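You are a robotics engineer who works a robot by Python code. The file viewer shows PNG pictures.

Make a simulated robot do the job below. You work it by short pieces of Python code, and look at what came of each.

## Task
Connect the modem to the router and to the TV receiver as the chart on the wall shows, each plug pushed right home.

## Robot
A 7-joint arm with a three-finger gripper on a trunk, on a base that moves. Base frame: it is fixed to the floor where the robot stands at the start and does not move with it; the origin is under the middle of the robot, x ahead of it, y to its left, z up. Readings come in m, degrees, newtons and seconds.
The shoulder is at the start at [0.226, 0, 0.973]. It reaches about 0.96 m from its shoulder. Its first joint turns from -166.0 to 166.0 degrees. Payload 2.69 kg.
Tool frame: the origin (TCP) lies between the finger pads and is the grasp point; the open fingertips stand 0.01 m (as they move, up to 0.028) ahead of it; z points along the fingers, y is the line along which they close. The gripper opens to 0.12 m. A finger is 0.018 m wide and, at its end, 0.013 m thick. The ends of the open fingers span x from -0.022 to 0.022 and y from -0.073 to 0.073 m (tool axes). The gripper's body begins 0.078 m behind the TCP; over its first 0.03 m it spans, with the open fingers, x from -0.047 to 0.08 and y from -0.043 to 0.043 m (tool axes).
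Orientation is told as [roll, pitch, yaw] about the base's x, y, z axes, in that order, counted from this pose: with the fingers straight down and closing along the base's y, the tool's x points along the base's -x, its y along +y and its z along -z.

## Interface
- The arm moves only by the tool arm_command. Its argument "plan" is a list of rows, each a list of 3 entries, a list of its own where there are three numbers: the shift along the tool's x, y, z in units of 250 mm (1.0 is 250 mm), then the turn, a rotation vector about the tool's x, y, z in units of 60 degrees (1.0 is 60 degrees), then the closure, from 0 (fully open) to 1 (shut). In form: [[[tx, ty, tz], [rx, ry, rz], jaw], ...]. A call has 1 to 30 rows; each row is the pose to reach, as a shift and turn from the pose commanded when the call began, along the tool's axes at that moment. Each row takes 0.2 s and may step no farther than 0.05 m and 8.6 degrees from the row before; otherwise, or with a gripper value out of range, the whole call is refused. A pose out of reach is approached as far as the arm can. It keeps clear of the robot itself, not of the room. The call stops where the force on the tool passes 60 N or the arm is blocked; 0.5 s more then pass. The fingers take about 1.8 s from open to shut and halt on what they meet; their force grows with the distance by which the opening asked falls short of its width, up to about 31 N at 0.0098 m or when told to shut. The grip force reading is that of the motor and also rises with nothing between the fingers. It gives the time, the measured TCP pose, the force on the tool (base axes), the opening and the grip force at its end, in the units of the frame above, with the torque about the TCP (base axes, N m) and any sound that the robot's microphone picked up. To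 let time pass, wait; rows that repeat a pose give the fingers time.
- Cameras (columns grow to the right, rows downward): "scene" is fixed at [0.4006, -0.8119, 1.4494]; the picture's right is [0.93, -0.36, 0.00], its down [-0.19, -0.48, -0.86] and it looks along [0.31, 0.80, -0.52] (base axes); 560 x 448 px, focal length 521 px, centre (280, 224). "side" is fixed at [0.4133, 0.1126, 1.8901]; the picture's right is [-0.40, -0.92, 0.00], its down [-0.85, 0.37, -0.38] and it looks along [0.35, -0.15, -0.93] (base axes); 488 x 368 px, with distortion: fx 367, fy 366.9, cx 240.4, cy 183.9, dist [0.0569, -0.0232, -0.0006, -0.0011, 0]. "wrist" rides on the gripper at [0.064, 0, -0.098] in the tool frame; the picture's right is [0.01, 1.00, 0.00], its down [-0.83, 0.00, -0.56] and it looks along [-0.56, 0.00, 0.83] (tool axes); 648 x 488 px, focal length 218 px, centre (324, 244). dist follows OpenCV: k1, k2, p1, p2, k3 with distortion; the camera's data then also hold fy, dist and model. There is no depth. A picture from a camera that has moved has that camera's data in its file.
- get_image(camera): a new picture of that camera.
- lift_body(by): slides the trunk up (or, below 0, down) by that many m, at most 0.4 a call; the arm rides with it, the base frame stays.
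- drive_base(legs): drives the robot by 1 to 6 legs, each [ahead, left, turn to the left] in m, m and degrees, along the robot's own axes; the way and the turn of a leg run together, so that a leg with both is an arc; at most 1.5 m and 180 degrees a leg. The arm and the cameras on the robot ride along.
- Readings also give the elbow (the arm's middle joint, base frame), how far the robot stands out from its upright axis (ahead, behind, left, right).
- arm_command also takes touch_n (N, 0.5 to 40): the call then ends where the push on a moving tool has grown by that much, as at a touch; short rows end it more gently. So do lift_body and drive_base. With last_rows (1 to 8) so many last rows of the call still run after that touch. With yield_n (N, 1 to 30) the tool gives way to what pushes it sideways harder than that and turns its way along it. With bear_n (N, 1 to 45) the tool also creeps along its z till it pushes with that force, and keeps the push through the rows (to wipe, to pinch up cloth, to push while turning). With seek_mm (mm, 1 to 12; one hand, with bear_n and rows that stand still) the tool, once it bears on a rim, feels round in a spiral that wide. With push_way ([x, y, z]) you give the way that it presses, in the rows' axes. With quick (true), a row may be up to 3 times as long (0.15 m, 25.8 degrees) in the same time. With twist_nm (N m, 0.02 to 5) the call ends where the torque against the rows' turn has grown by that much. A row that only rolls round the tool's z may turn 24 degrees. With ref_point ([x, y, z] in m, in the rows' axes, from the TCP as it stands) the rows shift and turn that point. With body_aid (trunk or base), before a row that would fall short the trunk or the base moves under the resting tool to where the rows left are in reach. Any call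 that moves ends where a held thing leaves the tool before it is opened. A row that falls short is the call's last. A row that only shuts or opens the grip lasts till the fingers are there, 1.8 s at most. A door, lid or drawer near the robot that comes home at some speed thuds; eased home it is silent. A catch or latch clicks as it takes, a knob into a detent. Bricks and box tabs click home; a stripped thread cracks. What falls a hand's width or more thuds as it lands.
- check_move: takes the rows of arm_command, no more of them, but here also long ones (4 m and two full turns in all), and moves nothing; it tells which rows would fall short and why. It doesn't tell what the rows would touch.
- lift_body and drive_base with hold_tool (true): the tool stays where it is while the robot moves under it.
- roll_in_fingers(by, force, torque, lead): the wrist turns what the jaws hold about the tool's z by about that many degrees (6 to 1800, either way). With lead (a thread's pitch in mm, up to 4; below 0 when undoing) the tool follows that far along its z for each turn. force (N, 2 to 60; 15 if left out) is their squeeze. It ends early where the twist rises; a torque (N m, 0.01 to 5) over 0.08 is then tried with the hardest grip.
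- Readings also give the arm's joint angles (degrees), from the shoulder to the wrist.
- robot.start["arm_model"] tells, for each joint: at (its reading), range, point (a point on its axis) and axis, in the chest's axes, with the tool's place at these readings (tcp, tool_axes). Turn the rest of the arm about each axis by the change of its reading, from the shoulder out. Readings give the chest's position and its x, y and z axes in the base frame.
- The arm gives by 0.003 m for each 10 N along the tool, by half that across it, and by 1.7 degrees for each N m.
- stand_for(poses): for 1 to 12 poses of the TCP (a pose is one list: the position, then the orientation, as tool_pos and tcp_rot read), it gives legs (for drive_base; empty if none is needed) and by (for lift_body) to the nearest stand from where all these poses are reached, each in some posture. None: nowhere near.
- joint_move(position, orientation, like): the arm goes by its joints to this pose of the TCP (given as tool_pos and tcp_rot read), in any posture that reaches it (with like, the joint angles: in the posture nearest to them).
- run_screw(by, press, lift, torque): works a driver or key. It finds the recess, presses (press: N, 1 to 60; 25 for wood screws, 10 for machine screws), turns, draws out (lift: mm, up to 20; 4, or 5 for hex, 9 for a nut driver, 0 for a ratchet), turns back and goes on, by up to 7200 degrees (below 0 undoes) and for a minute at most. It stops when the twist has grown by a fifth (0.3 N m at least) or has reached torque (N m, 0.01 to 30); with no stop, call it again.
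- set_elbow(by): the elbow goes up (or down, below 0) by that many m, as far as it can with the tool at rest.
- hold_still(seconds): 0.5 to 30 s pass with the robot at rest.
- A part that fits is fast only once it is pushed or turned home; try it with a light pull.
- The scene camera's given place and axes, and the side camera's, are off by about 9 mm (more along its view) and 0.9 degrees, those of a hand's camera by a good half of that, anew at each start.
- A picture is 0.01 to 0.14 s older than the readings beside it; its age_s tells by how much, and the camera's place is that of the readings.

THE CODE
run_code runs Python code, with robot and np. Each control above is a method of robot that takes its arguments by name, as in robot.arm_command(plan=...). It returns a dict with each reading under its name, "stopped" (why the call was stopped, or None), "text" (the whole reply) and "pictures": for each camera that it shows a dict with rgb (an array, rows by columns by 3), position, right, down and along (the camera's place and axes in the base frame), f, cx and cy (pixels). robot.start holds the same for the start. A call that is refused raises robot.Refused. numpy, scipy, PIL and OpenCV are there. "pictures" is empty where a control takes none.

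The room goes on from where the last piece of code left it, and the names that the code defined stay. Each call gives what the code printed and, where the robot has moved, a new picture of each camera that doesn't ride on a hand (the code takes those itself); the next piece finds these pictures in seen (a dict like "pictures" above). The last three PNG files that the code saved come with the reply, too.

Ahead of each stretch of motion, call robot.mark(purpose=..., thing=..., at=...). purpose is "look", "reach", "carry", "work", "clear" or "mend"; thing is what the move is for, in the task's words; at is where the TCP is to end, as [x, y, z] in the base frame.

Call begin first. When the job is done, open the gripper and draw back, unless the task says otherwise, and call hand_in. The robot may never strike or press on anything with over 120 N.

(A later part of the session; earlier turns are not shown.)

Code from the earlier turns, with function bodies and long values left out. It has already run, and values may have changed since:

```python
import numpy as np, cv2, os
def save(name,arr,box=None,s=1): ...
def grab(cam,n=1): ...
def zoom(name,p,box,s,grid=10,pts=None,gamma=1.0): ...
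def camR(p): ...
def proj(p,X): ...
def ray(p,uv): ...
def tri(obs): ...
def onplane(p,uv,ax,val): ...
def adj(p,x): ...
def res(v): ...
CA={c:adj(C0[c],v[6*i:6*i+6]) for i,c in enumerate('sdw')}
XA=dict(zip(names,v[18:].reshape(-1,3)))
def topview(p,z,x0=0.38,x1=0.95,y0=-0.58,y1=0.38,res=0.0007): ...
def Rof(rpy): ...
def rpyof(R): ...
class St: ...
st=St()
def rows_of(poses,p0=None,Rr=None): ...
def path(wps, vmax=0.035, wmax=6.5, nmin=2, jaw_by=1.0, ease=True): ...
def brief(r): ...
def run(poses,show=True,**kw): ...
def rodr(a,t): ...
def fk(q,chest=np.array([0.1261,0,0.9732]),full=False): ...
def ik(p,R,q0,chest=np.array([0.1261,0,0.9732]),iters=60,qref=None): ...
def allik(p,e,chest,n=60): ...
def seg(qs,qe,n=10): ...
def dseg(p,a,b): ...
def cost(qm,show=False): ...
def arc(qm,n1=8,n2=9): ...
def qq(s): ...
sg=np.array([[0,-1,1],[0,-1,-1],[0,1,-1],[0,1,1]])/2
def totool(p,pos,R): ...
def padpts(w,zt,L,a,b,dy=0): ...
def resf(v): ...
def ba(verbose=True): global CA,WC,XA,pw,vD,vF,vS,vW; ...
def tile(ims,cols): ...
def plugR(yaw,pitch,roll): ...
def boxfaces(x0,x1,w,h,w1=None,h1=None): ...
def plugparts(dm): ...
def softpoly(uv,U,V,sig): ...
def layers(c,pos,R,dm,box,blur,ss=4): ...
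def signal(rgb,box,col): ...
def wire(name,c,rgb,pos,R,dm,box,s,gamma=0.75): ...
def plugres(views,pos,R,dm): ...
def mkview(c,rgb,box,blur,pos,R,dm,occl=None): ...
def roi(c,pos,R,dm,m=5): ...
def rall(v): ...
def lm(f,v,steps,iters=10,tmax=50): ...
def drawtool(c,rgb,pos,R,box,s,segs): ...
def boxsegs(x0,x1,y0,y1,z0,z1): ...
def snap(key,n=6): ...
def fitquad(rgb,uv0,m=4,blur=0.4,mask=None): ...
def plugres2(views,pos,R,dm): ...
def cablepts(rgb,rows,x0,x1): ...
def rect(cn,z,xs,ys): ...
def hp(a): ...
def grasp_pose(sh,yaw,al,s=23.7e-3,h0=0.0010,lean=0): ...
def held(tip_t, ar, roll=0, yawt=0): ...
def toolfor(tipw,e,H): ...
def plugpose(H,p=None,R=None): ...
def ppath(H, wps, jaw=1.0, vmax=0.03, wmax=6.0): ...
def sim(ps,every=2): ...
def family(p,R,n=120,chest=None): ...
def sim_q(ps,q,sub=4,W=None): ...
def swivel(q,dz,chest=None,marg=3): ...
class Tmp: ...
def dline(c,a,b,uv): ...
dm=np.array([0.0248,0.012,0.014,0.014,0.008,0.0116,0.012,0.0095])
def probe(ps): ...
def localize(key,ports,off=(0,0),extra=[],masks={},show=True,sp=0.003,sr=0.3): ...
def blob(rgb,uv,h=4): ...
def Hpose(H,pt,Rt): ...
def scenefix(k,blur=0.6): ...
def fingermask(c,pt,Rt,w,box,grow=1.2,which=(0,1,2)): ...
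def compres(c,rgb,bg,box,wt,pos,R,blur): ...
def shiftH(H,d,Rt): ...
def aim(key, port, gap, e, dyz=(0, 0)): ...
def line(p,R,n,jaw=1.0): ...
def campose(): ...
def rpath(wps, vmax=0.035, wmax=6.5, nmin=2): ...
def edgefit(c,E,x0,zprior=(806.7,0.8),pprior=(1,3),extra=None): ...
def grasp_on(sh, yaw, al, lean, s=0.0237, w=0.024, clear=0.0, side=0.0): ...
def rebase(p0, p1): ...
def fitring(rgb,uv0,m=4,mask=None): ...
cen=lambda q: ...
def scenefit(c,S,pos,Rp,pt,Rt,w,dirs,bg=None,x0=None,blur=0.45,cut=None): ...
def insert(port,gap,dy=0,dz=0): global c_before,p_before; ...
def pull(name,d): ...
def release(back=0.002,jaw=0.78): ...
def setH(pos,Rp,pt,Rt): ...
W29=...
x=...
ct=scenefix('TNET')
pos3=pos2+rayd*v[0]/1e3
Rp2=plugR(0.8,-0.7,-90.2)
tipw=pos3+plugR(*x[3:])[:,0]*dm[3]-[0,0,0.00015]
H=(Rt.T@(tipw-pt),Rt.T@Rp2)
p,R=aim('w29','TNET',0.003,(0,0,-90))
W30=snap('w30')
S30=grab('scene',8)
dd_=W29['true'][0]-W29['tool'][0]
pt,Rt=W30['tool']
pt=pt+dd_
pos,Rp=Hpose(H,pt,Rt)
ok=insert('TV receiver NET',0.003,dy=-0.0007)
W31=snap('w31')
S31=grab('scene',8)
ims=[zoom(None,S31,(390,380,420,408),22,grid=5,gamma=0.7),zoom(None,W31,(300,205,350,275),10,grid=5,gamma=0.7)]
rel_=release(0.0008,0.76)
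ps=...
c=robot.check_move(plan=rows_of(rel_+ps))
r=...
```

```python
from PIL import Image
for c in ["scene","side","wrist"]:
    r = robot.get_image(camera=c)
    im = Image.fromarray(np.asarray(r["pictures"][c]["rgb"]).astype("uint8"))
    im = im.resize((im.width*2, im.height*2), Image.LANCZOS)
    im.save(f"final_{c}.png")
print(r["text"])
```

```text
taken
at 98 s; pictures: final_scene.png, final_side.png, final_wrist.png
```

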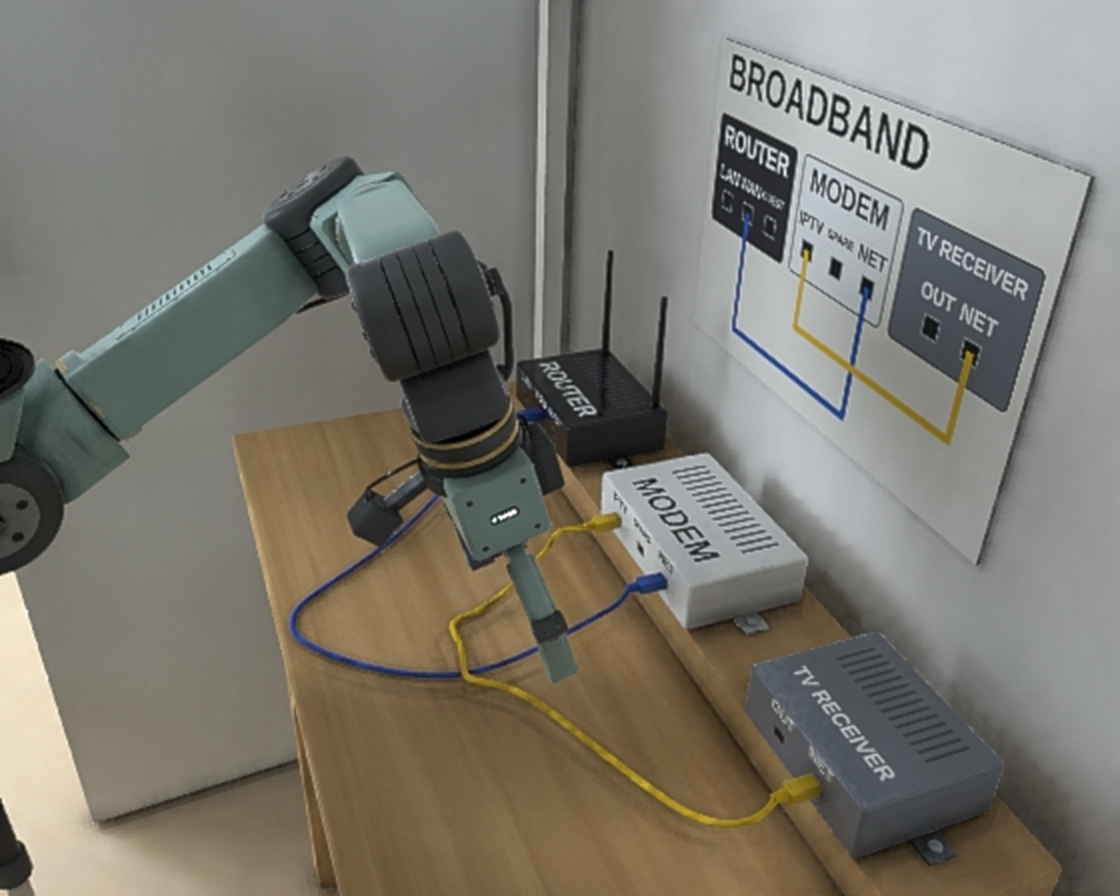

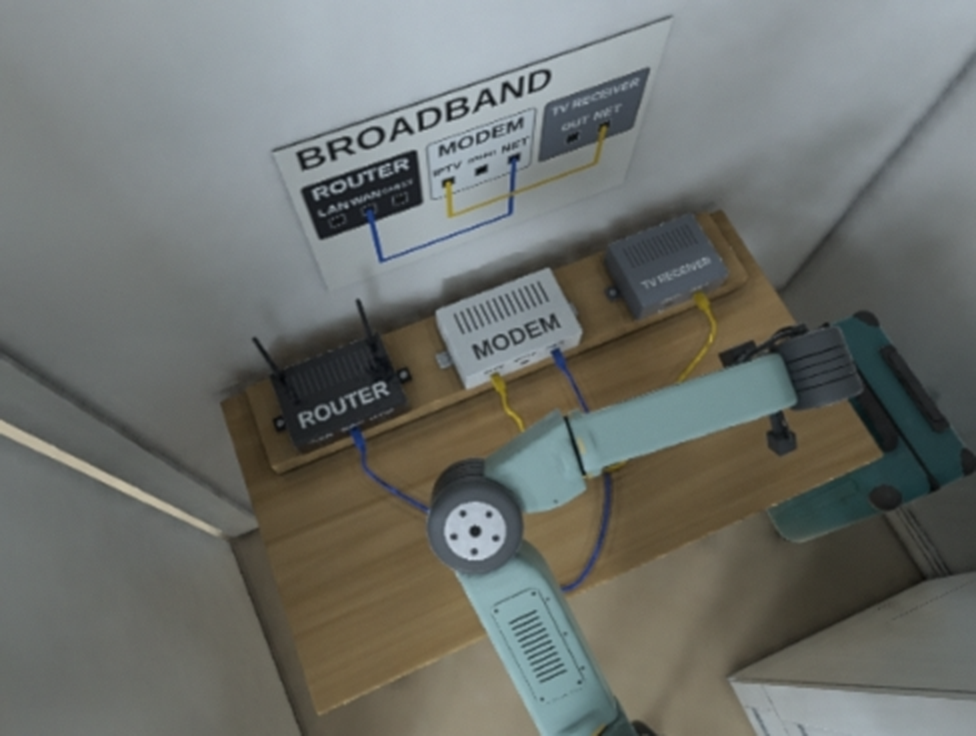

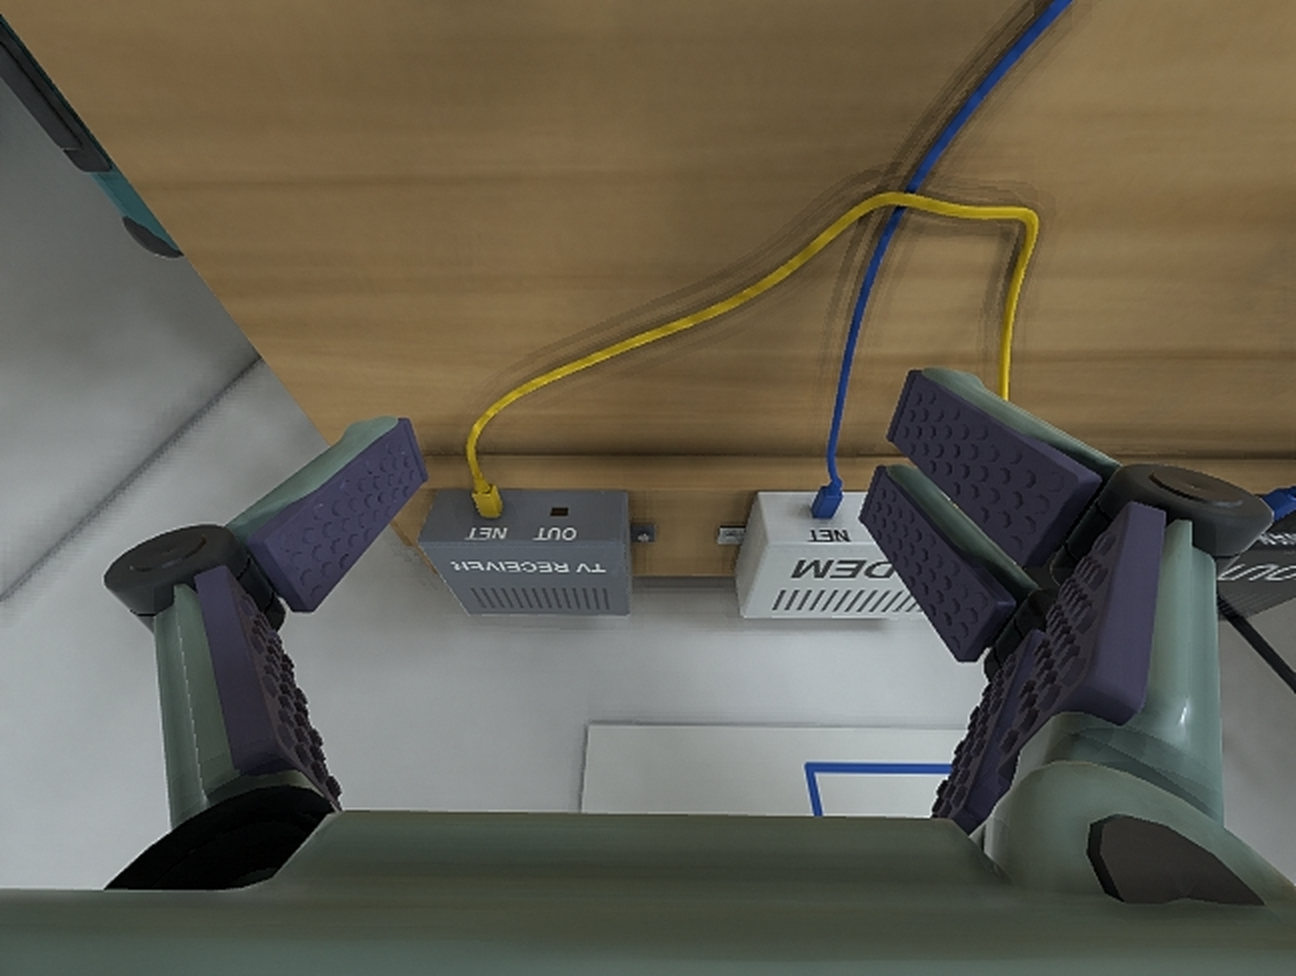

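Request:
hand_in()

```text
Handed in.
```

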